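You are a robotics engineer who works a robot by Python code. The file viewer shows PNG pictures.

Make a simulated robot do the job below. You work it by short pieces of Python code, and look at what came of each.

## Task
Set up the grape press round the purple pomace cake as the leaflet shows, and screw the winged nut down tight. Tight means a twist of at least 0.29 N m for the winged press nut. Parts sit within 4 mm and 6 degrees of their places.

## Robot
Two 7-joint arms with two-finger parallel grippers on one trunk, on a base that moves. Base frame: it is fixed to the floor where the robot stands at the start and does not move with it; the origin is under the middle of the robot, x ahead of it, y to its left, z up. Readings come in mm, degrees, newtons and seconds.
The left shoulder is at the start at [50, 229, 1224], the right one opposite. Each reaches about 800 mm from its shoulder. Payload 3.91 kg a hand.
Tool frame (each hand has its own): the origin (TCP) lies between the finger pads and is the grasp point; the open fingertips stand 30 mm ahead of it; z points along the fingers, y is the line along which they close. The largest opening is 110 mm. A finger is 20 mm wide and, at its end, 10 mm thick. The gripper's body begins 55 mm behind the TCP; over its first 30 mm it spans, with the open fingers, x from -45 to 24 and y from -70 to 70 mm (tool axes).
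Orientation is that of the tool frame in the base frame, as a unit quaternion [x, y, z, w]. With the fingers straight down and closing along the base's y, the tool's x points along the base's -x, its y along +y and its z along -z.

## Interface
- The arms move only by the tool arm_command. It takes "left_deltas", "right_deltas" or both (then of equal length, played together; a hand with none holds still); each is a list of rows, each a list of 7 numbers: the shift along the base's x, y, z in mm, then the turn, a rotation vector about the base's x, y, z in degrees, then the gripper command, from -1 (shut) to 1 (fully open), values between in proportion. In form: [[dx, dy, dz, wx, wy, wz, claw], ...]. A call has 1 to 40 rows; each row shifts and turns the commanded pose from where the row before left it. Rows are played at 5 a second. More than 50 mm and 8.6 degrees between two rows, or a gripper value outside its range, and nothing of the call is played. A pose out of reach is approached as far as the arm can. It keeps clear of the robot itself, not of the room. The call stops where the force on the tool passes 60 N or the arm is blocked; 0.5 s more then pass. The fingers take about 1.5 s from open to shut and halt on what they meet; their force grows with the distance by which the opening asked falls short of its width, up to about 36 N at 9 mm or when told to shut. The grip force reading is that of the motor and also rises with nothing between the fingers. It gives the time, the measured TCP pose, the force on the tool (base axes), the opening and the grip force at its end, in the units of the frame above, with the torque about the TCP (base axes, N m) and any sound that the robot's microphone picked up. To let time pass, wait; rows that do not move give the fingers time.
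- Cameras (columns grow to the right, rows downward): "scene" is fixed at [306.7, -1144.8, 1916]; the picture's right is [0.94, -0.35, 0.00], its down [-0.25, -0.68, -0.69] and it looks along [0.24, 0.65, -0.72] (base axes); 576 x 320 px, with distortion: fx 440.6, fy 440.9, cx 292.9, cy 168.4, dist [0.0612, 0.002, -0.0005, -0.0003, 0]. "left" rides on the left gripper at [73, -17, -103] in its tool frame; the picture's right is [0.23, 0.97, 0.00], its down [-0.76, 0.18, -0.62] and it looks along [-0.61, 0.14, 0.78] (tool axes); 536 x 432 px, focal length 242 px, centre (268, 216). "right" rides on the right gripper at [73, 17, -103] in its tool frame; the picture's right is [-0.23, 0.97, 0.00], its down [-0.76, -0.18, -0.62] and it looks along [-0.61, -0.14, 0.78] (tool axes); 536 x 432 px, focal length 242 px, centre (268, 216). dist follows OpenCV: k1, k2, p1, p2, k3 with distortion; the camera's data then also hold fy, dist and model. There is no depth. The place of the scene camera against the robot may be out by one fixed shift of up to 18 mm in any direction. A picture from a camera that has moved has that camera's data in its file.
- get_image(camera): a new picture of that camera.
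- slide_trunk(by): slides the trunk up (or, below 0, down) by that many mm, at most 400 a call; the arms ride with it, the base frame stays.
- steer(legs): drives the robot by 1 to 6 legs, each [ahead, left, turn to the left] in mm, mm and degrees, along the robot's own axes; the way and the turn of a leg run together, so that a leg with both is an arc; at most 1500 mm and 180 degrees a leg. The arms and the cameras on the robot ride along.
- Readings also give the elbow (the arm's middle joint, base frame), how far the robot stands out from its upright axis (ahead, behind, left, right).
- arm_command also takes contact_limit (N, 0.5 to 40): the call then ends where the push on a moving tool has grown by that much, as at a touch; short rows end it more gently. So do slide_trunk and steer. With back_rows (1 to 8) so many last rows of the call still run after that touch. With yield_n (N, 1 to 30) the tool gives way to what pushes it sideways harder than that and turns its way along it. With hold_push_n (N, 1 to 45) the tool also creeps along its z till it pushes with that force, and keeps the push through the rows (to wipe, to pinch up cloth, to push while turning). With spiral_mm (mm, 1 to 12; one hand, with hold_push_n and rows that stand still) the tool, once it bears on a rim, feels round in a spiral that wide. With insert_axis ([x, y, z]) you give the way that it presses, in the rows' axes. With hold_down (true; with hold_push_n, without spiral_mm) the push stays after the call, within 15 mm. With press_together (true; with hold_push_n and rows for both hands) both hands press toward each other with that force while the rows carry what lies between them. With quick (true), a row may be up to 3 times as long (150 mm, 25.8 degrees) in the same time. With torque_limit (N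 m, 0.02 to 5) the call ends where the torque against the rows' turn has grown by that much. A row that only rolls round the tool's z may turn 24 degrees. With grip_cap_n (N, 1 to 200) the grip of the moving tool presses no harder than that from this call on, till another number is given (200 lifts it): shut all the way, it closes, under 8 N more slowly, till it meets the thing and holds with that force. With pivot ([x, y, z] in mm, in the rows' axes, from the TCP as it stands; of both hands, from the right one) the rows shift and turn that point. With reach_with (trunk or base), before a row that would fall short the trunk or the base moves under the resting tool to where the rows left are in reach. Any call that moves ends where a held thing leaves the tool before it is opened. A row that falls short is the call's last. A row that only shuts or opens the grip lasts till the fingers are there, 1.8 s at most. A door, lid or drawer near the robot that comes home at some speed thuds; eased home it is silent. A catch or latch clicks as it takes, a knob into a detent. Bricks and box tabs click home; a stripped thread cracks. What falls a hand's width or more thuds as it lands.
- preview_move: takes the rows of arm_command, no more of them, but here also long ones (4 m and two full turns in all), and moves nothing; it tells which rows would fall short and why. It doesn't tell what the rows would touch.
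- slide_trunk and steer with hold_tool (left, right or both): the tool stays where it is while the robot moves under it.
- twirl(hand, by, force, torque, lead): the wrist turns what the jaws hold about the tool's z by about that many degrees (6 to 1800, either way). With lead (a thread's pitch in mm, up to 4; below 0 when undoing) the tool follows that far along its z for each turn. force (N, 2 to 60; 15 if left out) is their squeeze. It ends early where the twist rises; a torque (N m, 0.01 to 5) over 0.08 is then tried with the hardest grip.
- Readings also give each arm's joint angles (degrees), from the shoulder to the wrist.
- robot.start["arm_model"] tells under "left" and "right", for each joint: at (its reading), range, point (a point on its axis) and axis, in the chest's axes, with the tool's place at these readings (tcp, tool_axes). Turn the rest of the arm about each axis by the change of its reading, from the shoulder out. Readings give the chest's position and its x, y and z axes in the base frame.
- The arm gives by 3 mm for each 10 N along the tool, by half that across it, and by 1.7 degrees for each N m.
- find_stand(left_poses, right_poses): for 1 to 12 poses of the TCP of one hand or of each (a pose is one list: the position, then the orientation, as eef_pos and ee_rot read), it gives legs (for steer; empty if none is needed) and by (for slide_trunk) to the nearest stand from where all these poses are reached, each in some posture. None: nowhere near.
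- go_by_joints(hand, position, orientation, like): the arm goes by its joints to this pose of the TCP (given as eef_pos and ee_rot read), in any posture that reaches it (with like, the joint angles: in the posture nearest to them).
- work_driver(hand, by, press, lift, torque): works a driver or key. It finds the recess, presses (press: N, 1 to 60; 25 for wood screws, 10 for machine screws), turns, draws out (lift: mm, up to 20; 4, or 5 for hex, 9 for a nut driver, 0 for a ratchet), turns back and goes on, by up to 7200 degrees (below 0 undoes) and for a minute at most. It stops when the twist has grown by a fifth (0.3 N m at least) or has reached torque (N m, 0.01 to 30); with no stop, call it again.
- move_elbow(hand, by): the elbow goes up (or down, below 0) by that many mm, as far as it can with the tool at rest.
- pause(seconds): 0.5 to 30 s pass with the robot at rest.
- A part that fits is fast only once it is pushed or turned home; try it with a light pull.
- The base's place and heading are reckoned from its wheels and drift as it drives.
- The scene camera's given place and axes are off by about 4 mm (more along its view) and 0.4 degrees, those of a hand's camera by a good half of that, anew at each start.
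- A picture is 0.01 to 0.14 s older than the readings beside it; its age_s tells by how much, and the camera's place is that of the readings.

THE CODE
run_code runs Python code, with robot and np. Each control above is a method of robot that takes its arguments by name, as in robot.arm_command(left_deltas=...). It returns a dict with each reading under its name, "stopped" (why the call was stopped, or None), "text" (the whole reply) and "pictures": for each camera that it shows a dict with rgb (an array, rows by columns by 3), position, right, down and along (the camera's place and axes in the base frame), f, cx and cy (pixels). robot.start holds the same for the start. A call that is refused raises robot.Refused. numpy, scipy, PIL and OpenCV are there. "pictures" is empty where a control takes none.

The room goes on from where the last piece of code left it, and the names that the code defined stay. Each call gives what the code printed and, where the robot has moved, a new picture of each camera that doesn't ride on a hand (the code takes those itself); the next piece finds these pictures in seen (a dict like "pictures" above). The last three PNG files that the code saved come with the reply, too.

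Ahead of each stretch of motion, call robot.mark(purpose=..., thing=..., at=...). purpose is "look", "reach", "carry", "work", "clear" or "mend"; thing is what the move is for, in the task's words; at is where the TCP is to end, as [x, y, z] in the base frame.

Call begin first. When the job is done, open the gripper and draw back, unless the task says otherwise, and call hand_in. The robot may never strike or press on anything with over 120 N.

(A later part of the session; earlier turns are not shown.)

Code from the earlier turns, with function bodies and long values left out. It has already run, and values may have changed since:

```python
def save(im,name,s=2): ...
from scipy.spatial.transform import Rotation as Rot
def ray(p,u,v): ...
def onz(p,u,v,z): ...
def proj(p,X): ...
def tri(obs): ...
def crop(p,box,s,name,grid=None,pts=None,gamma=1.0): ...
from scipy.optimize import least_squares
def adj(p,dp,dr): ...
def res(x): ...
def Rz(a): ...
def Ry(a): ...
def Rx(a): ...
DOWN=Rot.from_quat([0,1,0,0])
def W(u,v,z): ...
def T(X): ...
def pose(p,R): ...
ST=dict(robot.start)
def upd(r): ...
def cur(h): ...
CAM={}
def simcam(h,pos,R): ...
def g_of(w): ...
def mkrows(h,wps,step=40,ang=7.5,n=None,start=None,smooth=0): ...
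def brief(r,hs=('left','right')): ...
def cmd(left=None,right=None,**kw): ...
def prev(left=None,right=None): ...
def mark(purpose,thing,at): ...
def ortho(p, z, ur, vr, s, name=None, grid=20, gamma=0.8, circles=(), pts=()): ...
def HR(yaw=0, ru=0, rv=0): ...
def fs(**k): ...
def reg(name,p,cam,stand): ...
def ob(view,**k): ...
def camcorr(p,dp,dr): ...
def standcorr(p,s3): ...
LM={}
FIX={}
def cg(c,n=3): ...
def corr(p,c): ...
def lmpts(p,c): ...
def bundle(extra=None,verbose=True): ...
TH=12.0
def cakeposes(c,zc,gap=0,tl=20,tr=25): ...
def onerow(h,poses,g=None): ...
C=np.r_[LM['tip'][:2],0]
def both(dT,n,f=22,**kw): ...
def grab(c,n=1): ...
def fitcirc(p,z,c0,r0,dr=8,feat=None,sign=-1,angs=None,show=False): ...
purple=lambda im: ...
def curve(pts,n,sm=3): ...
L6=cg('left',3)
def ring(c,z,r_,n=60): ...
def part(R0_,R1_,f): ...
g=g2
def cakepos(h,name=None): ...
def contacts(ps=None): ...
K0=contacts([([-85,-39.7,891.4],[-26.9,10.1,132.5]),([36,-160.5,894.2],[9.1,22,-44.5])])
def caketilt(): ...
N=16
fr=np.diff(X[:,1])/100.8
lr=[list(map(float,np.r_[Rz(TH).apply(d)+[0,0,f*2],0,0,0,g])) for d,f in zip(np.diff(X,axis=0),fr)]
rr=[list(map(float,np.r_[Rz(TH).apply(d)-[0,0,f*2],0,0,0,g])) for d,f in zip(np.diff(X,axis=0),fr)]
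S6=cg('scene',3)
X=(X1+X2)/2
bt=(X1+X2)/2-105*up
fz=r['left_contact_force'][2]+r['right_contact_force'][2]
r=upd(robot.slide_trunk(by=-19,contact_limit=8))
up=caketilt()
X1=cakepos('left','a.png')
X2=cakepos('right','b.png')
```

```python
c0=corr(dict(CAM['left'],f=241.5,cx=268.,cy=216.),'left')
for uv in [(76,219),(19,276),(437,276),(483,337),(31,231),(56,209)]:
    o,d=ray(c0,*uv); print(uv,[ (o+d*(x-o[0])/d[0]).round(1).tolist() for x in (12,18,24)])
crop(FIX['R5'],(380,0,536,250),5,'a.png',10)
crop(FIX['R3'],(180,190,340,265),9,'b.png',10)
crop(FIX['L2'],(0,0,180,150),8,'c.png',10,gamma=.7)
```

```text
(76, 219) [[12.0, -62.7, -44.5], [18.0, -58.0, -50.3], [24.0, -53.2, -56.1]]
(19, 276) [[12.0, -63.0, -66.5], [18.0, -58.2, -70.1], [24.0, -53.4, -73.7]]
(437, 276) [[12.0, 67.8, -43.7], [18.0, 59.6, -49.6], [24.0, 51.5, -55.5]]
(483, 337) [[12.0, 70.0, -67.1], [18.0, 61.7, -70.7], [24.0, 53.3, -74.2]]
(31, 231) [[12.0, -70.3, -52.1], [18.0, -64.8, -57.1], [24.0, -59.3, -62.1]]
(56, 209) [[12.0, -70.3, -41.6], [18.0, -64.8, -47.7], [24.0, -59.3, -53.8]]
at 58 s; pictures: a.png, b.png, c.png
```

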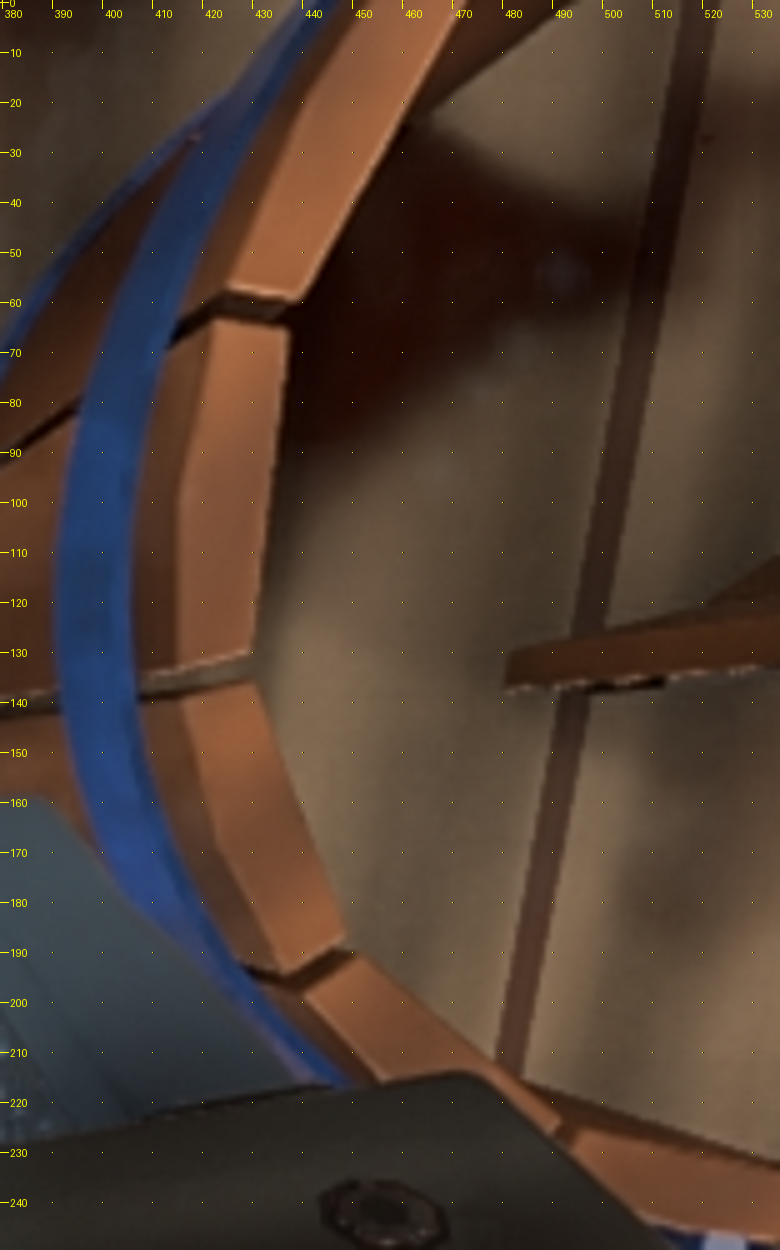

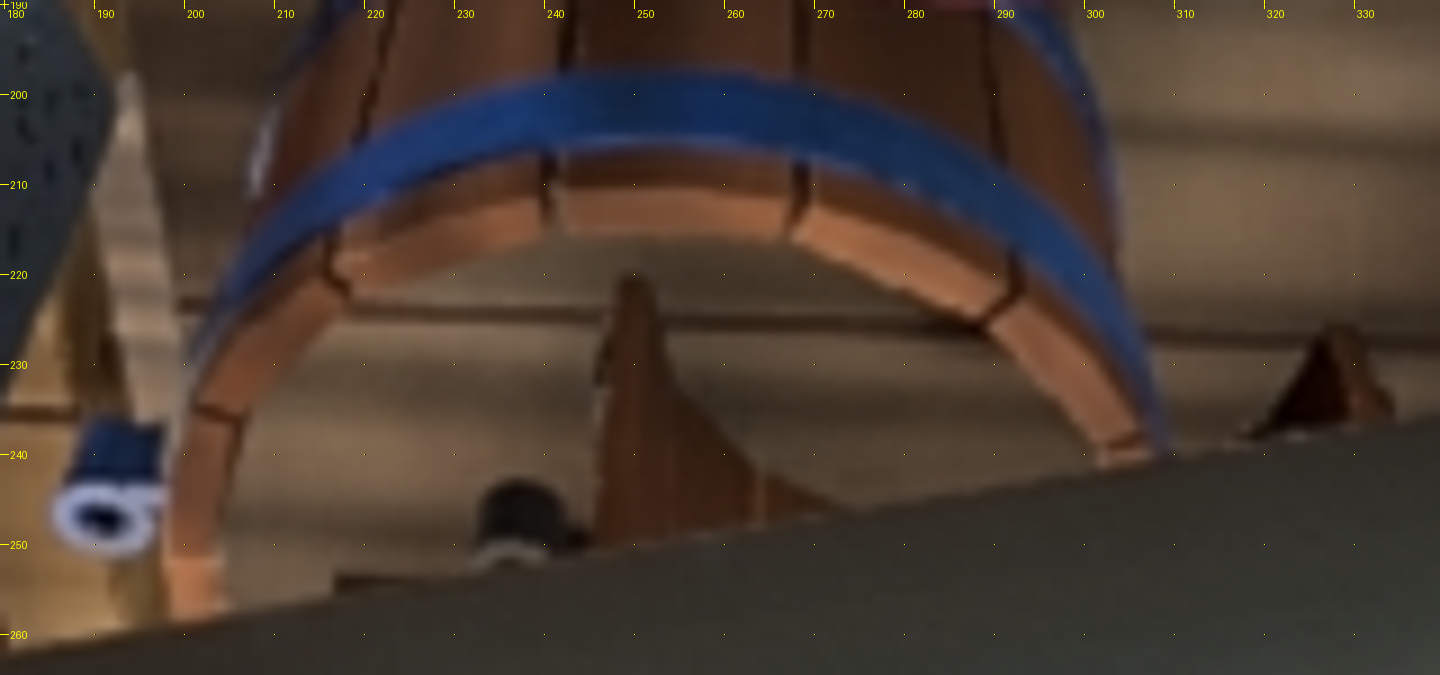

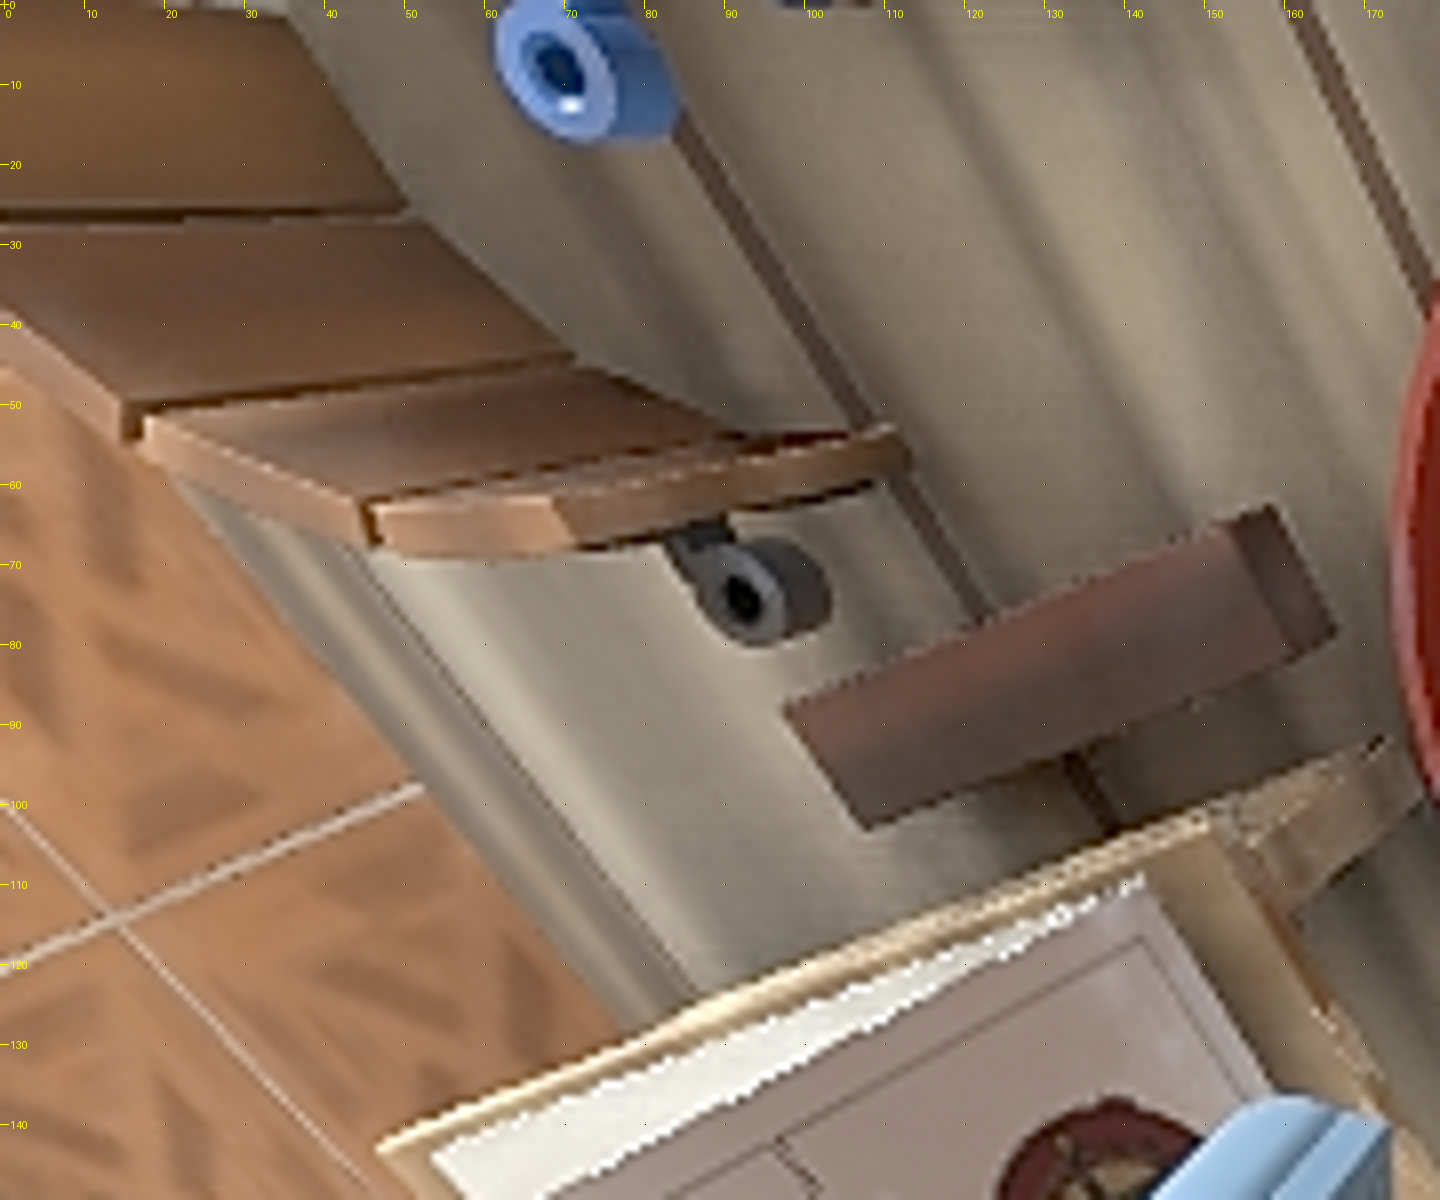

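```python
F=FIX
def tt(*o):
    X,e=tri(o); return T(X),e
print(tt((F['R5'],430.5,133),(F['R3'],267,216.2),(F['R2'],267,174)))
print(tt((F['R5'],449.5,188.5),(F['R3'],241,215.6),(F['R2'],246.5,172)))
print(tt((F['R5'],438.5,62.3),(F['R3'],288.7,226.3),(F['R2'],284,181.2)))
print('black end top',tt((F['L2'],70,64.5),(F['R2'],328.5,226.5)), 'bottom',tt((F['L2'],112,55.5),(F['R2'],318.5,194)))
print('b1 bottom corners',T(onz(F['L2'],158.5,62.7,758)),T(onz(F['L2'],166.7,78,758)))
for z in (780,785): print('b1 top',[T(onz(F['L2'],*uv,z)).tolist() for uv in[(152,64.7),(160.5,80.8),(107.7,103.3),(97,88.3)]])
print('stand foot',T(onz(F['L2'],173,91.5,758)),'stand top corner',tt((F['L2'],150,101),(F['S0'],336.5,160),(L6,168.5,61)),'leaflet corner',tt((F['L2'],142,109),(F['S0'],342,155.3),(L6,151.5,57)))
ortho(F['R2'],886,(60,330),(-410,-70),4,'a.png',20,circles=[(178.7,-275,80),(178.7,-275,88),(215.9,-203.7,80),(215.9,-203.7,88)])
```

```text
(array([ 114.4, -268.1,  864.9]), [23.7, 12.3, 11.7])
(array([  77.4, -299.8,  930.2]), [20.9, 13.0, 8.6])
(array([ 125.8, -230.3,  863.3]), [21.1, 13.1, 8.5])
black end top (array([ 223. , -119.2,  887.6]), [0.3, 0.3]) bottom (array([ 224.1, -119.3,  759.8]), [0.5, 0.5])
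b1 bottom corners [148.3 -81.5 758. ] [148.  -53.8 758. ]
b1 top [[153.0, -82.3, 780.0], [153.4, -54.2, 780.0], [279.5, -53.3, 780.0], [279.9, -82.6, 780.0]]
b1 top [[150.9, -82.2, 785.0], [151.3, -54.4, 785.0], [276.2, -53.5, 785.0], [276.6, -82.5, 785.0]]
stand foot [149.5 -28.3 758. ] stand top corner (array([143.5, -36.2, 876. ]), [3.3, 3.7, 0.7]) leaflet corner (array([165.1, -31.3, 879.5]), [0.3, 0.4, 0.7])
at 58 s; pictures: a.png
```

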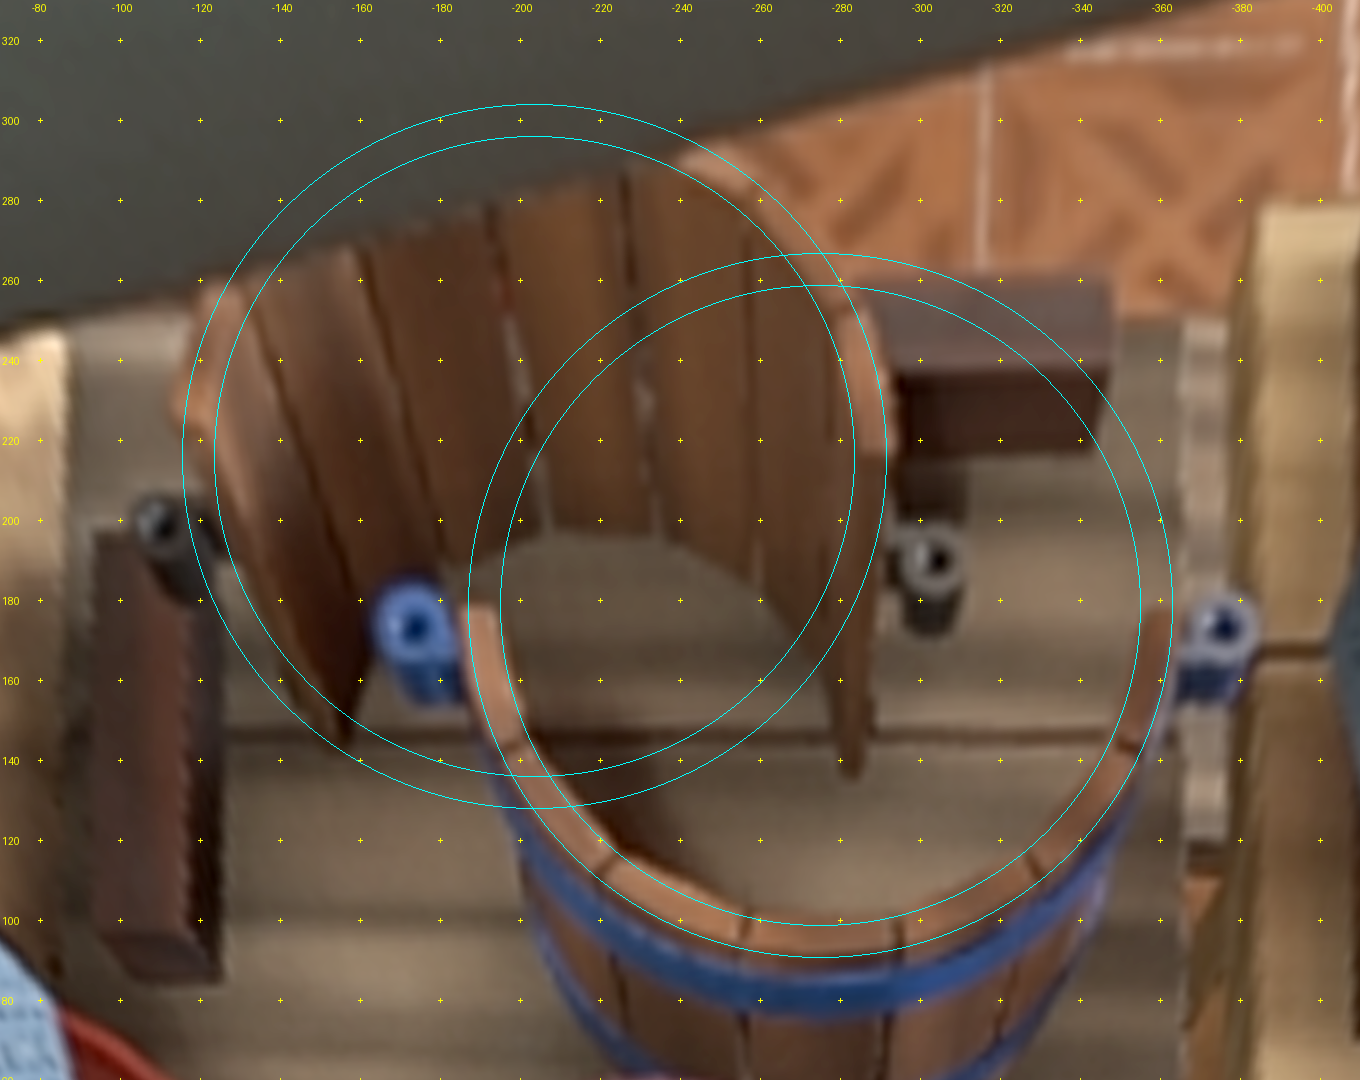

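```python
pl,Rl=cur('left'); pr,Rr=cur('right'); e=(pl-pr)/np.linalg.norm(pl-pr)
OBSP=(W(-35,215,1010),Rz(TH+10)*Rx(-55)*Rz(90)*DOWN)
sc=corr(simcam('left',*OBSP),'left'); print(proj(sc,np.array([W(0,0,1001),W(0,103,900),W(0,-103,930),W(0,88,800),W(88,0,928),W(-88,0,928)])).round())
N=20
lr=mkrows('left',[(pl+e*18+[0,0,12],None,None,2),(W(-80,110,985),part(Rl,OBSP[1],.3),None,4),(OBSP[0],OBSP[1],1.0,9),(None,None,None,5)],n=N,smooth=1)
pre=W(298.8,-207.6,955)
rr=mkrows('right',[(pr-e*18+[0,0,12],None,None,2),(W(95,-100,990),part(Rr,HR(-92.7),.15),None,4),(W(280,-200,985),HR(-92.7),g_of(40),11),(pre,None,None,3)],n=N,smooth=1)
r=prev(lr,rr); assert 'every row' in r['text']
mark('reach','black basket half',W(298.8,-207.6,898))
r=cmd(lr,rr); print(T(r['left_elbow']),T(r['right_elbow']),r['chest position'])
L7=cg('left');R7=cg('right')
crop(L7,(0,0,536,290),3,'a.png',20,pts=proj(L7,np.array(list(LM.values()))));crop(R7,(0,0,536,290),3,'b.png',20,pts=proj(R7,np.array(list(LM.values()))))
ortho(R7,886,(160,340),(-340,-80),5,'c.png',20,circles=[(215.9,-203.7,80),(215.9,-203.7,88)])
```

```text
[[302. -40.]
 [248. 133.]
 [305. -15.]
 [244. 164.]
 [205.  11.]
 [353.  75.]]
right hand would fall short: row 17, 18, 19, 20 (row 17: joint 1, 2 at its end (1 is at the shoulder); short by 15.0 mm and 4.0 degrees; another posture of the arm reaches the last pose; with reach_with the robot looks for a place from which the rows are in reach)
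Traceback (most recent call last):
  File "code39", line 9, in <module>
    r=prev(lr,rr); assert 'every row' in r['text']
                          ^^^^^^^^^^^^^^^^^^^^^^^^
AssertionError
at 58 s; pictures: scene
```

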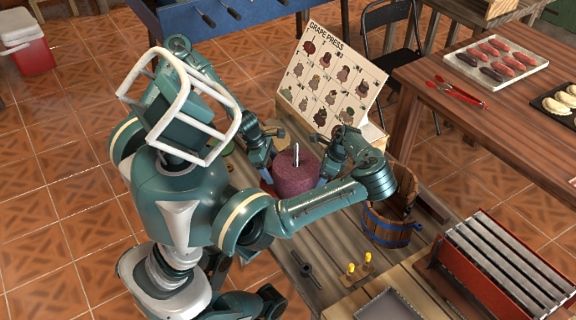

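```python
print({k:v for k,v in r.items() if k not in('pictures','text')})
AM=robot.start['arm_model']
def fk(h,q,full=False):
    m=AM[h]; R=np.eye(3); t=np.zeros(3); pts=[]
    for i in range(7):
        p=np.array(m['point'][i]); pts.append(R@p+t)
        Ri=Rot.from_rotvec(np.array(m['axis'][i])/np.linalg.norm(m['axis'][i])*np.radians(q[i]-m['at'][i])).as_matrix()
        t=R@(p-Ri@p)+t; R=R@Ri
    A=np.array(ST['chest axes']).T; c=np.array(ST['chest position'])
    tcp=c+A@(R@np.array(m['tcp'])+t); RR=A@R@np.array(m['tool_axes']).T
    return (tcp,Rot.from_matrix(RR),[c+A@p for p in pts]) if full else (tcp,Rot.from_matrix(RR))
for h in('left','right'):
    p,R,pts=fk(h,ST[h+'_joint angles'],True); print(T(p),T(cur(h)[0]),np.degrees((R*cur(h)[1].inv()).magnitude()),T(pts[1]),T(pts[3]))
def ik(h,p,R,q0,w=0.02):
    lo,hi=np.array(AM[h]['range']).T
    def f(q):
        a,b=fk(h,q); return np.r_[a-p,3*np.degrees((b*R.inv()).as_rotvec()),w*(q-q0)]
    s_=least_squares(f,np.clip(q0,lo+1,hi-1),bounds=(lo,hi)); return s_.x,np.linalg.norm(s_.fun[:6])
q0=np.array(ST['right_joint angles'])
qa,e1=ik('right',W(95,-130,1020),HR(-60,10),q0); qb,e2=ik('right',W(285,-208,985),HR(-92.7),np.array([105,25,-105,35,-70,90,-60.]))
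print(qa.round(),e1,qb.round(),e2)
for t in np.linspace(0,1,6):
    p,R,pts=fk('right',qa+(qb-qa)*t,True); print(T(p),T(pts[3]))
import itertools
def pv(h,poses):
    return robot.preview_move(**{h+'_deltas':onerow(h,poses)})['text']
for (uu,vv,zz,ru) in [(60,-200,990,10),(20,-250,970,20),(10,-325,950,25),(-20,-350,950,25),(0,-400,950,0),(-30,-400,950,20),(30,-450,950,20)]:
    t=pv('right',[(W(95,-100,970),part(Rr,HR(-92.7),.15)),(W(uu,vv,zz),HR(-80,ru)),(W(280,-208,960),HR(-92.7)),(W(298.8,-207.6,898),HR(-92.7))])
    print(uu,vv,zz,ru,t[:150])
```

```text
{'stopped': None, 'right hand would fall short': 'row 17, 18, 19, 20 (row 17: joint 1, 2 at its end (1 is at the shoulder); short by 15.0 mm and 4.0 degrees; another posture of the arm reaches the last pose; with reach_with the robot looks for a place from which the rows are in reach)'}
[-61.   59.9 878.3] [-62.9  60.9 877.9] 0.05939388867126828 [-413.   189.2 1058.6] [-192.2  364.6 1188.8]
[ 59.3 -61.  882. ] [ 58.5 -61.  882.4] 0.2246152132851733 [-287.1 -251.1 1058.6] [ -20.3 -356.6 1177.7]
[-36. 138.  43. 101. -48.  72. -66.] 0.003979877403124222 [ 108.   31. -109.   41.  -73.   96.  -63.] 0.0024576940885356877
[  95. -130. 1020.] [ -87.7 -398.6 1245.6]
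[ 151.3 -364.  1056.7] [-176.7 -505.7 1198.3]
[ 146.8 -468.4  953.6] [-193.  -545.9 1086. ]
[ 180.4 -393.8  847. ] [-122.9 -509.2 1004.6]
[ 232.6 -267.7  850.1] [ -28.  -419.1 1024.7]
[ 285. -208.  985.] [   6.3 -314.5 1138.5]
60 -200 990 10 right hand would fall short: row 3, 4 (row 3: joint 1, 2 at its end (1 is at the shoulder); short by 8.0 mm and 1.0 degrees; another posture of the ar
20 -250 970 20 right hand would fall short: row 3, 4 (row 3: joint 1, 2 at its end (1 is at the shoulder); short by 7.0 mm and 1.0 degrees; another posture of the ar
10 -325 950 25 right hand would fall short: row 3, 4 (row 3: joint 1, 2 at its end (1 is at the shoulder); short by 8.0 mm and 1.0 degrees; another posture of the ar
-20 -350 950 25 right hand would fall short: row 3, 4 (row 3: joint 1, 2 at its end (1 is at the shoulder); short by 6.0 mm and 1.0 degrees; another posture of the ar
0 -400 950 0 right hand would fall short: row 3, 4 (row 3: joint 1, 2 at its end (1 is at the shoulder); short by 7.0 mm and 0.0 degrees; another posture of the ar
-30 -400 950 20 right hand would fall short: row 3, 4 (row 3: joint 1, 2 at its end (1 is at the shoulder); short by 6.0 mm and 0.0 degrees; another posture of the ar
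30 -450 950 20 right hand would fall short: row 3, 4 (row 3: joint 1, 2 at its end (1 is at the shoulder); short by 6.0 mm and 0.0 degrees; another posture of the ar
at 58 s; pictures: scene
```

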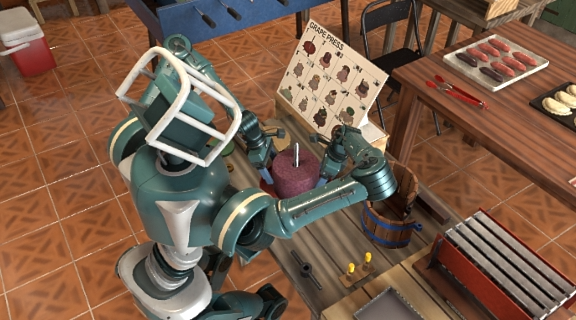

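```python
for pa,pb in [((40,-260,1020),(200,-240,1040)),((50,-230,1020),(230,-230,1050)),((20,-280,1020),(230,-230,1040)),((70,-180,1020),(200,-240,1050))]:
    qa,e1=ik('right',W(*pa),HR(-70,5),np.array([-35,125,40,120,-50,80,-70.]))
    for like in ([125,45,-110,70,-60,90,-60.],[140,50,-105,70,-50,90,-60.]):
        qb,e2=ik('right',W(*pb),HR(-92.7),np.array(like))
        path=np.array([T(fk('right',qa+(qb-qa)*t)[0]) for t in np.linspace(0,1,21)])
        print(pa,pb,qa.round(),qb.round(),'len',np.linalg.norm(np.diff(path,axis=0),axis=1).sum().round(),'min',path.min(0),'max',path.max(0))
```

```text
(40, -260, 1020) (200, -240, 1040) [-19. 113.  36. 115. -60.  90. -57.] [ 126.   46. -118.   72.  -67.   97.  -50.] len 386.0 min [  40.  -349.1  932.9] max [ 200. -222. 1040.]
(40, -260, 1020) (200, -240, 1040) [-19. 113.  36. 115. -60.  90. -57.] [ 129.   45. -122.   72.  -64.   95.  -51.] len 392.0 min [  40.  -345.8  929.9] max [ 200.  -215.7 1040. ]
(50, -230, 1020) (230, -230, 1050) [-23. 121.  37. 113. -57.  84. -56.] [ 123.   40. -118.   60.  -66.   98.  -56.] len 500.0 min [  50.  -371.5  913.2] max [ 230.  -218.2 1050. ]
(50, -230, 1020) (230, -230, 1050) [-23. 121.  37. 113. -57.  84. -56.] [ 125.   39. -122.   60.  -63.   97.  -56.] len 505.0 min [  50.  -368.   909.7] max [ 230.  -214.2 1050. ]
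(20, -280, 1020) (230, -230, 1040) [-17. 105.  39. 119. -64.  97. -55.] [ 123.   40. -118.   61.  -66.   97.  -55.] len 406.0 min [  20.  -336.5  920.3] max [ 230.  -203.8 1040. ]
(20, -280, 1020) (230, -230, 1040) [-17. 105.  39. 119. -64.  97. -55.] [ 125.   40. -122.   61.  -63.   96.  -56.] len 413.0 min [  20.  -333.6  917.4] max [ 230.  -198.3 1040. ]
(70, -180, 1020) (200, -240, 1050) [-29. 131.  40. 108. -53.  78. -55.] [ 127.   46. -118.   71.  -67.   98.  -51.] len 550.0 min [  70.  -395.5  930.8] max [ 200. -180. 1050.]
(70, -180, 1020) (200, -240, 1050) [-29. 131.  40. 108. -53.  78. -55.] [ 129.   45. -122.   71.  -64.   97.  -52.] len 555.0 min [  70.  -392.9  927.4] max [ 200. -180. 1050.]
at 58 s; pictures: none, as the robot has not moved
```

```python
out=[]
for pa in [(40,-260,1020),(50,-220,1020),(30,-290,1020)]:
    qa,e1=ik('right',W(*pa),HR(-70,5),np.array([-35,125,40,120,-50,80,-70.]))
    for pb in [(100,-260,1020),(150,-250,1020),(200,-240,1010),(250,-225,1000)]:
      for q1 in (60,80,100,120):
        qb,e2=ik('right',W(*pb),HR(-85),np.array([q1,50,15-q1,80,-80,90,-60.]),w=np.array([.2,.02,.02,.02,.02,.02,.02]))
        path=np.array([T(fk('right',qa+(qb-qa)*t)[0]) for t in np.linspace(0,1,21)])
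        print(pa,pb,qb.round(),'len',np.linalg.norm(np.diff(path,axis=0),axis=1).sum().round(),'min',path.min(0).round(),'max',path.max(0).round(),'elb',T(fk('right',qb,True)[2][3]).round())
```

```text
(40, -260, 1020) (100, -260, 1020) [ 95.  65. -68. 102. -82. 115. -39.] len 226.0 min [  40. -351.  981.] max [ 100. -260. 1023.] elb [ -70. -472. 1079.]
(40, -260, 1020) (100, -260, 1020) [ 95.  65. -68. 102. -82. 115. -39.] len 226.0 min [  40. -351.  981.] max [ 100. -260. 1023.] elb [ -70. -472. 1080.]
(40, -260, 1020) (100, -260, 1020) [100.  65. -75. 102. -80. 113. -40.] len 226.0 min [  40. -349.  979.] max [ 100. -260. 1023.] elb [ -73. -474. 1090.]
(40, -260, 1020) (100, -260, 1020) [ 120.   66. -100.  102.  -74.  105.  -42.] len 230.0 min [  40. -343.  973.] max [ 100. -259. 1022.] elb [ -89. -480. 1129.]
(40, -260, 1020) (150, -250, 1020) [ 95.  57. -69.  89. -88. 115. -46.] len 289.0 min [  40. -364.  967.] max [ 150. -250. 1023.] elb [ -43. -442. 1081.]
(40, -260, 1020) (150, -250, 1020) [ 95.  57. -69.  89. -87. 115. -46.] len 290.0 min [  40. -364.  967.] max [ 150. -250. 1023.] elb [ -43. -442. 1082.]
(40, -260, 1020) (150, -250, 1020) [100.  58. -77.  89. -84. 112. -46.] len 288.0 min [  40. -360.  965.] max [ 150. -250. 1023.] elb [ -48. -446. 1096.]
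(40, -260, 1020) (150, -250, 1020) [ 120.   58. -104.   89.  -74.  101.  -48.] len 291.0 min [  40. -348.  956.] max [ 150. -247. 1021.] elb [ -65. -450. 1145.]
(40, -260, 1020) (200, -240, 1010) [ 92.  49. -66.  76. -96. 115. -54.] len 365.0 min [  40. -381.  946.] max [ 200. -240. 1024.] elb [ -18. -405. 1074.]
(40, -260, 1020) (200, -240, 1010) [ 92.  49. -66.  75. -95. 115. -54.] len 365.0 min [  40. -381.  946.] max [ 200. -240. 1024.] elb [ -18. -405. 1074.]
(40, -260, 1020) (200, -240, 1010) [100.  51. -80.  75. -88. 109. -53.] len 358.0 min [  40. -372.  942.] max [ 200. -240. 1023.] elb [ -25. -412. 1100.]
(40, -260, 1020) (200, -240, 1010) [ 120.   49. -112.   75.  -72.   97.  -56.] len 366.0 min [  40. -352.  926.] max [ 200. -230. 1020.] elb [ -42. -413. 1160.]
(40, -260, 1020) (250, -225, 1000) [  90.   38.  -60.   58. -107.  115.  -63.] len 466.0 min [  40. -405.  919.] max [ 250. -225. 1026.] elb [   6. -353. 1068.]
(40, -260, 1020) (250, -225, 1000) [  90.   38.  -60.   58. -107.  115.  -63.] len 467.0 min [  40. -405.  918.] max [ 250. -225. 1026.] elb [   6. -353. 1068.]
(40, -260, 1020) (250, -225, 1000) [100.  41. -82.  58. -91. 106. -62.] len 450.0 min [  40. -386.  909.] max [ 250. -225. 1023.] elb [  -2. -365. 1106.]
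(40, -260, 1020) (250, -225, 1000) [ 119.   38. -123.   58.  -64.   91.  -65.] len 472.0 min [  40. -353.  881.] max [ 250. -204. 1020.] elb [ -19. -358. 1174.]
(50, -220, 1020) (100, -260, 1020) [ 95.  65. -68. 102. -82. 115. -39.] len 286.0 min [  50. -360.  981.] max [ 100. -220. 1032.] elb [ -70. -472. 1079.]
(50, -220, 1020) (100, -260, 1020) [ 95.  65. -68. 102. -82. 115. -39.] len 287.0 min [  50. -360.  981.] max [ 100. -220. 1032.] elb [ -70. -472. 1080.]
(50, -220, 1020) (100, -260, 1020) [100.  65. -75. 102. -80. 113. -40.] len 288.0 min [  50. -360.  980.] max [ 100. -220. 1032.] elb [ -73. -474. 1090.]
(50, -220, 1020) (100, -260, 1020) [ 120.   66. -100.  102.  -74.  105.  -42.] len 295.0 min [  50. -355.  972.] max [ 100. -220. 1031.] elb [ -89. -480. 1129.]
(50, -220, 1020) (150, -250, 1020) [ 95.  57. -69.  89. -88. 115. -46.] len 352.0 min [  50. -376.  968.] max [ 150. -220. 1034.] elb [ -43. -442. 1081.]
(50, -220, 1020) (150, -250, 1020) [ 95.  57. -69.  89. -87. 115. -46.] len 352.0 min [  50. -376.  967.] max [ 150. -220. 1034.] elb [ -43. -442. 1082.]
(50, -220, 1020) (150, -250, 1020) [100.  58. -77.  89. -84. 112. -46.] len 351.0 min [  50. -373.  965.] max [ 150. -220. 1033.] elb [ -48. -446. 1096.]
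(50, -220, 1020) (150, -250, 1020) [ 120.   58. -104.   89.  -74.  101.  -48.] len 355.0 min [  50. -362.  954.] max [ 150. -220. 1030.] elb [ -65. -450. 1145.]
(50, -220, 1020) (200, -240, 1010) [ 92.  49. -66.  76. -96. 115. -54.] len 431.0 min [  50. -396.  946.] max [ 200. -220. 1035.] elb [ -18. -405. 1074.]
(50, -220, 1020) (200, -240, 1010) [ 92.  49. -66.  75. -95. 115. -54.] len 431.0 min [  50. -396.  945.] max [ 200. -220. 1035.] elb [ -18. -405. 1074.]
(50, -220, 1020) (200, -240, 1010) [100.  51. -80.  75. -88. 109. -53.] len 425.0 min [  50. -388.  941.] max [ 200. -220. 1033.] elb [ -25. -412. 1100.]
(50, -220, 1020) (200, -240, 1010) [ 120.   49. -112.   75.  -72.   97.  -56.] len 430.0 min [  50. -369.  924.] max [ 200. -220. 1028.] elb [ -42. -413. 1160.]
(50, -220, 1020) (250, -225, 1000) [  90.   38.  -60.   58. -107.  115.  -63.] len 540.0 min [  50. -424.  918.] max [ 250. -220. 1040.] elb [   6. -353. 1068.]
(50, -220, 1020) (250, -225, 1000) [  90.   38.  -60.   58. -107.  115.  -63.] len 540.0 min [  50. -424.  917.] max [ 250. -220. 1040.] elb [   6. -353. 1068.]
(50, -220, 1020) (250, -225, 1000) [100.  41. -82.  58. -91. 106. -62.] len 522.0 min [  50. -405.  907.] max [ 250. -220. 1034.] elb [  -2. -365. 1106.]
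(50, -220, 1020) (250, -225, 1000) [ 119.   38. -123.   58.  -64.   91.  -65.] len 537.0 min [  50. -372.  877.] max [ 250. -211. 1025.] elb [ -19. -358. 1174.]
(30, -290, 1020) (100, -260, 1020) [ 95.  65. -68. 102. -82. 115. -39.] len 188.0 min [  30. -345.  981.] max [ 100. -260. 1020.] elb [ -70. -472. 1079.]
(30, -290, 1020) (100, -260, 1020) [ 95.  65. -68. 102. -82. 115. -39.] len 189.0 min [  30. -345.  981.] max [ 100. -260. 1020.] elb [ -70. -472. 1080.]
(30, -290, 1020) (100, -260, 1020) [100.  65. -75. 102. -80. 113. -40.] len 188.0 min [  30. -343.  980.] max [ 100. -260. 1020.] elb [ -73. -474. 1090.]
(30, -290, 1020) (100, -260, 1020) [ 120.   66. -100.  102.  -74.  105.  -42.] len 190.0 min [  30. -336.  975.] max [ 100. -257. 1020.] elb [ -89. -480. 1129.]
(30, -290, 1020) (150, -250, 1020) [ 95.  57. -69.  89. -88. 115. -46.] len 252.0 min [  30. -356.  968.] max [ 150. -250. 1020.] elb [ -43. -442. 1081.]
(30, -290, 1020) (150, -250, 1020) [ 95.  57. -69.  89. -87. 115. -46.] len 252.0 min [  30. -356.  968.] max [ 150. -250. 1020.] elb [ -43. -442. 1082.]
(30, -290, 1020) (150, -250, 1020) [100.  58. -77.  89. -84. 112. -46.] len 250.0 min [  30. -353.  966.] max [ 150. -250. 1020.] elb [ -48. -446. 1096.]
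(30, -290, 1020) (150, -250, 1020) [ 120.   58. -104.   89.  -74.  101.  -48.] len 254.0 min [  30. -339.  958.] max [ 150. -243. 1020.] elb [ -65. -450. 1145.]
(30, -290, 1020) (200, -240, 1010) [ 92.  49. -66.  76. -96. 115. -54.] len 326.0 min [  30. -371.  947.] max [ 200. -240. 1020.] elb [ -18. -405. 1074.]
(30, -290, 1020) (200, -240, 1010) [ 92.  49. -66.  75. -95. 115. -54.] len 326.0 min [  30. -371.  946.] max [ 200. -240. 1020.] elb [ -18. -405. 1074.]
(30, -290, 1020) (200, -240, 1010) [100.  51. -80.  75. -88. 109. -53.] len 319.0 min [  30. -362.  943.] max [ 200. -240. 1020.] elb [ -25. -412. 1100.]
(30, -290, 1020) (200, -240, 1010) [ 120.   49. -112.   75.  -72.   97.  -56.] len 331.0 min [  30. -342.  930.] max [ 200. -225. 1020.] elb [ -42. -413. 1160.]
(30, -290, 1020) (250, -225, 1000) [  90.   38.  -60.   58. -107.  115.  -63.] len 423.0 min [  30. -393.  919.] max [ 250. -225. 1021.] elb [   6. -353. 1068.]
(30, -290, 1020) (250, -225, 1000) [  90.   38.  -60.   58. -107.  115.  -63.] len 423.0 min [  30. -393.  919.] max [ 250. -225. 1021.] elb [   6. -353. 1068.]
(30, -290, 1020) (250, -225, 1000) [100.  41. -82.  58. -91. 106. -62.] len 408.0 min [  30. -373.  911.] max [ 250. -225. 1020.] elb [  -2. -365. 1106.]
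(30, -290, 1020) (250, -225, 1000) [ 119.   38. -123.   58.  -64.   91.  -65.] len 440.0 min [  30. -343.  886.] max [ 250. -195. 1020.] elb [ -19. -358. 1174.]
at 58 s; pictures: none, as the robot has not moved
```

```python
OBSP=(W(-35,205,1060),Rz(TH+10)*Rx(-55)*Rz(90)*DOWN)
sc=corr(simcam('left',*OBSP),'left'); print(proj(sc,np.array([W(0,0,1001),W(0,103,900),W(0,-103,930),W(0,88,800),W(88,0,928),W(-88,0,928)])).round())
N=14
lr=mkrows('left',[(pl+e*18+[0,0,12],None,None,2),(W(-80,105,990),part(Rl,OBSP[1],.3),None,4),(OBSP[0],OBSP[1],1.0,8)],n=N,smooth=1)
rr=mkrows('right',[(pr-e*18+[0,0,12],None,None,2),(W(75,-125,985),part(Rr,HR(-70,5),.3),None,5),(W(40,-265,1025),HR(-70,5),g_of(40),7)],n=N,smooth=1)
r=prev(lr,rr); assert 'every row' in r['text']
mark('clear','pomace cake',W(40,-265,1025))
r=cmd(lr,rr)
mark('reach','black basket half',W(298.8,-207.6,898))
try:
    r=upd(robot.go_by_joints(hand='right',position=W(100,-260,1030).tolist(),orientation=HR(-85).as_quat().tolist(),like=[115,66,-94,102,-75,107,-42])); brief(r); print(T(r['right_elbow']),r['chest position'])
except robot.Refused as ex: print('refused',ex)
L7=cg('left')
crop(L7,(0,0,536,290),3,'a.png',20,pts=proj(L7,np.array(list(LM.values()))))
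```

```text
[[283.  29.]
 [241. 162.]
 [291.  31.]
 [240. 183.]
 [204.  58.]
 [332. 111.]]
every row is in reach
stopped: None t 61.0
  left T [ -34.6  203.7 1061.1] rot [-47.8  40.3  90.8] F [ 0.6 -0.1 -0.7] M [ 0.05 -0.02 -0.01] w 110.0 gf 0.0 q [106.  60. -90. 104. -35.  67. -56.]
  right T [  39.2 -264.4 1023. ] rot [  5.1   3.3 -70. ] F [-0.4  0.2 -1. ] M [-0.06  0.02 -0.04] w 40.0 gf 0.0 q [-15. 114.  32. 115. -59.  89. -58.]
  extra {"left joints allow a turn about the tool's z of": [130.0, -260.0], "right joints allow a turn about the tool's z of": [250.0, -120.0], 'stops so far': 1}
stopped: None t 65.7
  left T [ -35.   203.6 1061.3] rot [-47.8  40.2  90.8] F [ 0.1 -0.3  0.9] M [-0.01  0.01  0.02] w 110.0 gf 0.1 q [108.  60. -92. 104. -34.  66. -57.]
  right T [ 100.  -260.3 1030.3] rot [ -0.1   0.  -85.3] F [ 0.5 -0.1  0. ] M [-0.   -0.01  0.  ] w 40.0 gf 0.0 q [116.  65. -93. 101. -75. 108. -41.]
  extra {'stops so far': 1}
[ -85.2 -474.6 1122.1] [271.1, -355.2, 1058.7]
at 66 s; pictures: scene, a.png
```

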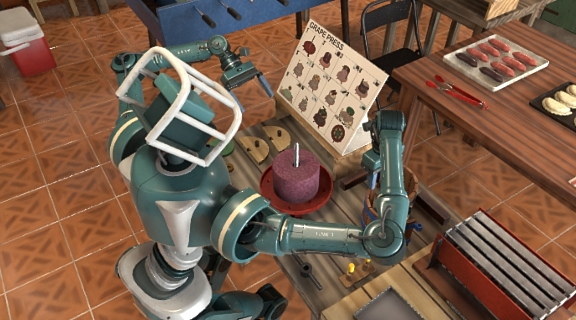

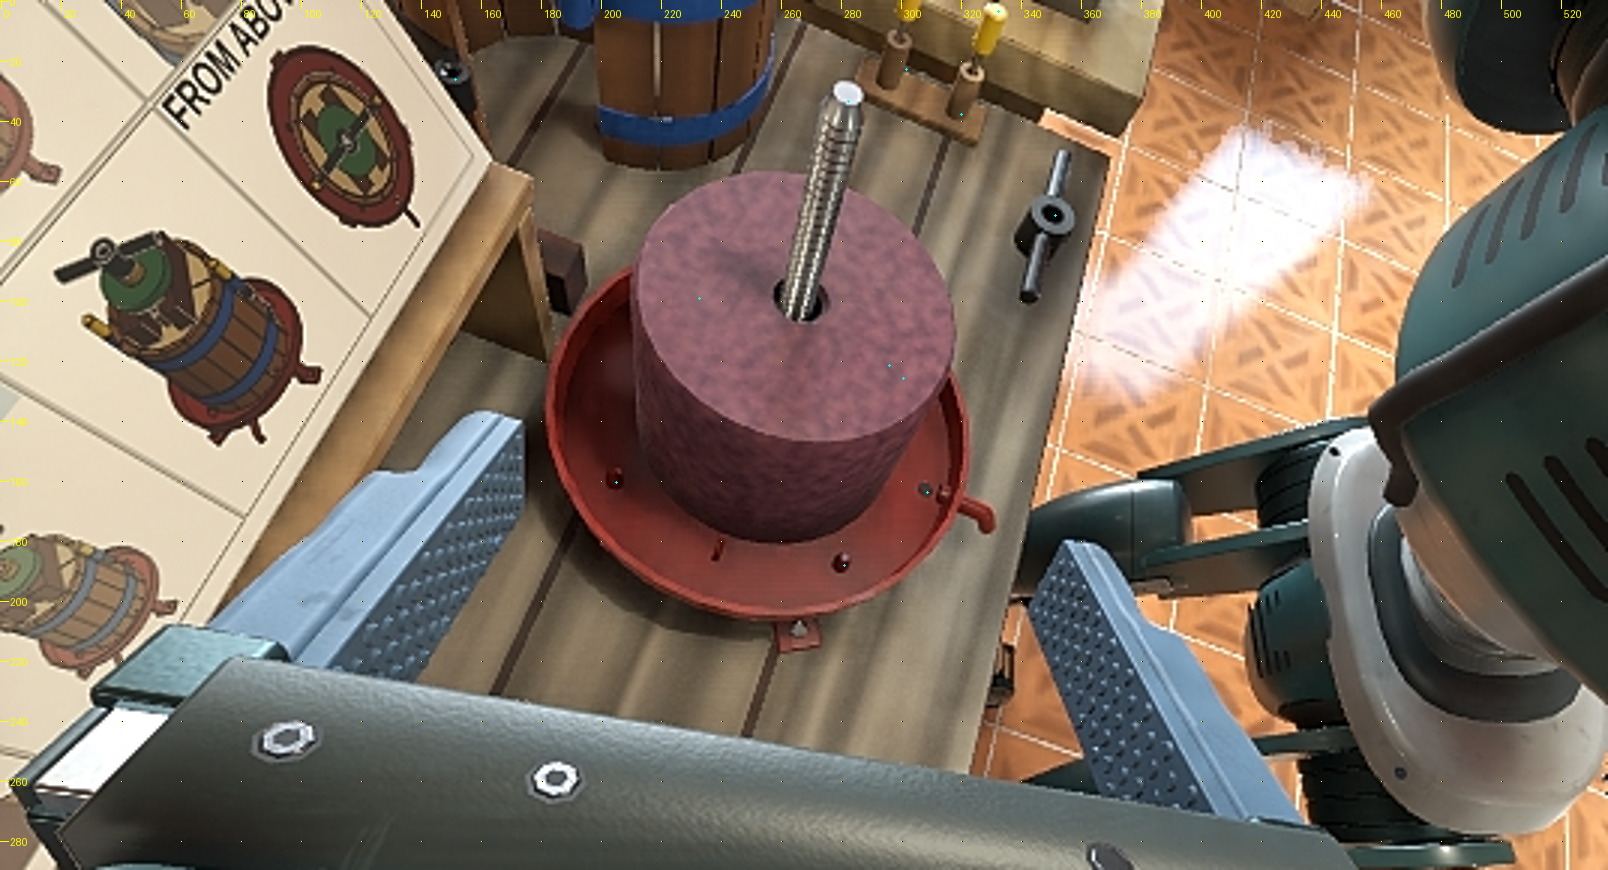

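```python
R7=cg('right',3)
ortho(R7,886,(60,330),(-420,-150),4,'a.png',20,circles=[(178.7,-275,80),(178.7,-275,88),(215.9,-203.7,80),(215.9,-203.7,88)])
rr=mkrows('right',[(W(270,-215,985),HR(-92.7)),(W(298.8,-207.6,955),None,None,2)],step=30,smooth=1)
r=prev(right=rr); assert 'every row' in r['text']
r=cmd(right=rr); print(T(r['right_elbow']),r['chest position'])
R8=cg('right',3)
crop(R8,(0,0,536,290),3,'b.png',20,pts=proj(R8,np.array(list(LM.values()))))
ortho(R8,886,(160,340),(-340,-100),5,'c.png',20,circles=[(215.9,-203.7,80),(215.9,-203.7,88)])
```

```text
every row is in reach
stopped: None t 68.0
  right T [ 299.8 -207.3  952.2] rot [  0.1  -0.  -92.6] F [-0.5  0.1 -0.3] M [-0.04 -0.01  0.02] w 40.0 gf 0.0 q [100.  28. -96.  34. -84.  97. -66.]
  extra {"right joints allow a turn about the tool's z of": [240.0, -100.0], 'stops so far': 1}
[  14.9 -298.3 1105.4] [270.9, -355.3, 1058.7]
at 68 s; pictures: scene, a.png, b.png, c.png
```

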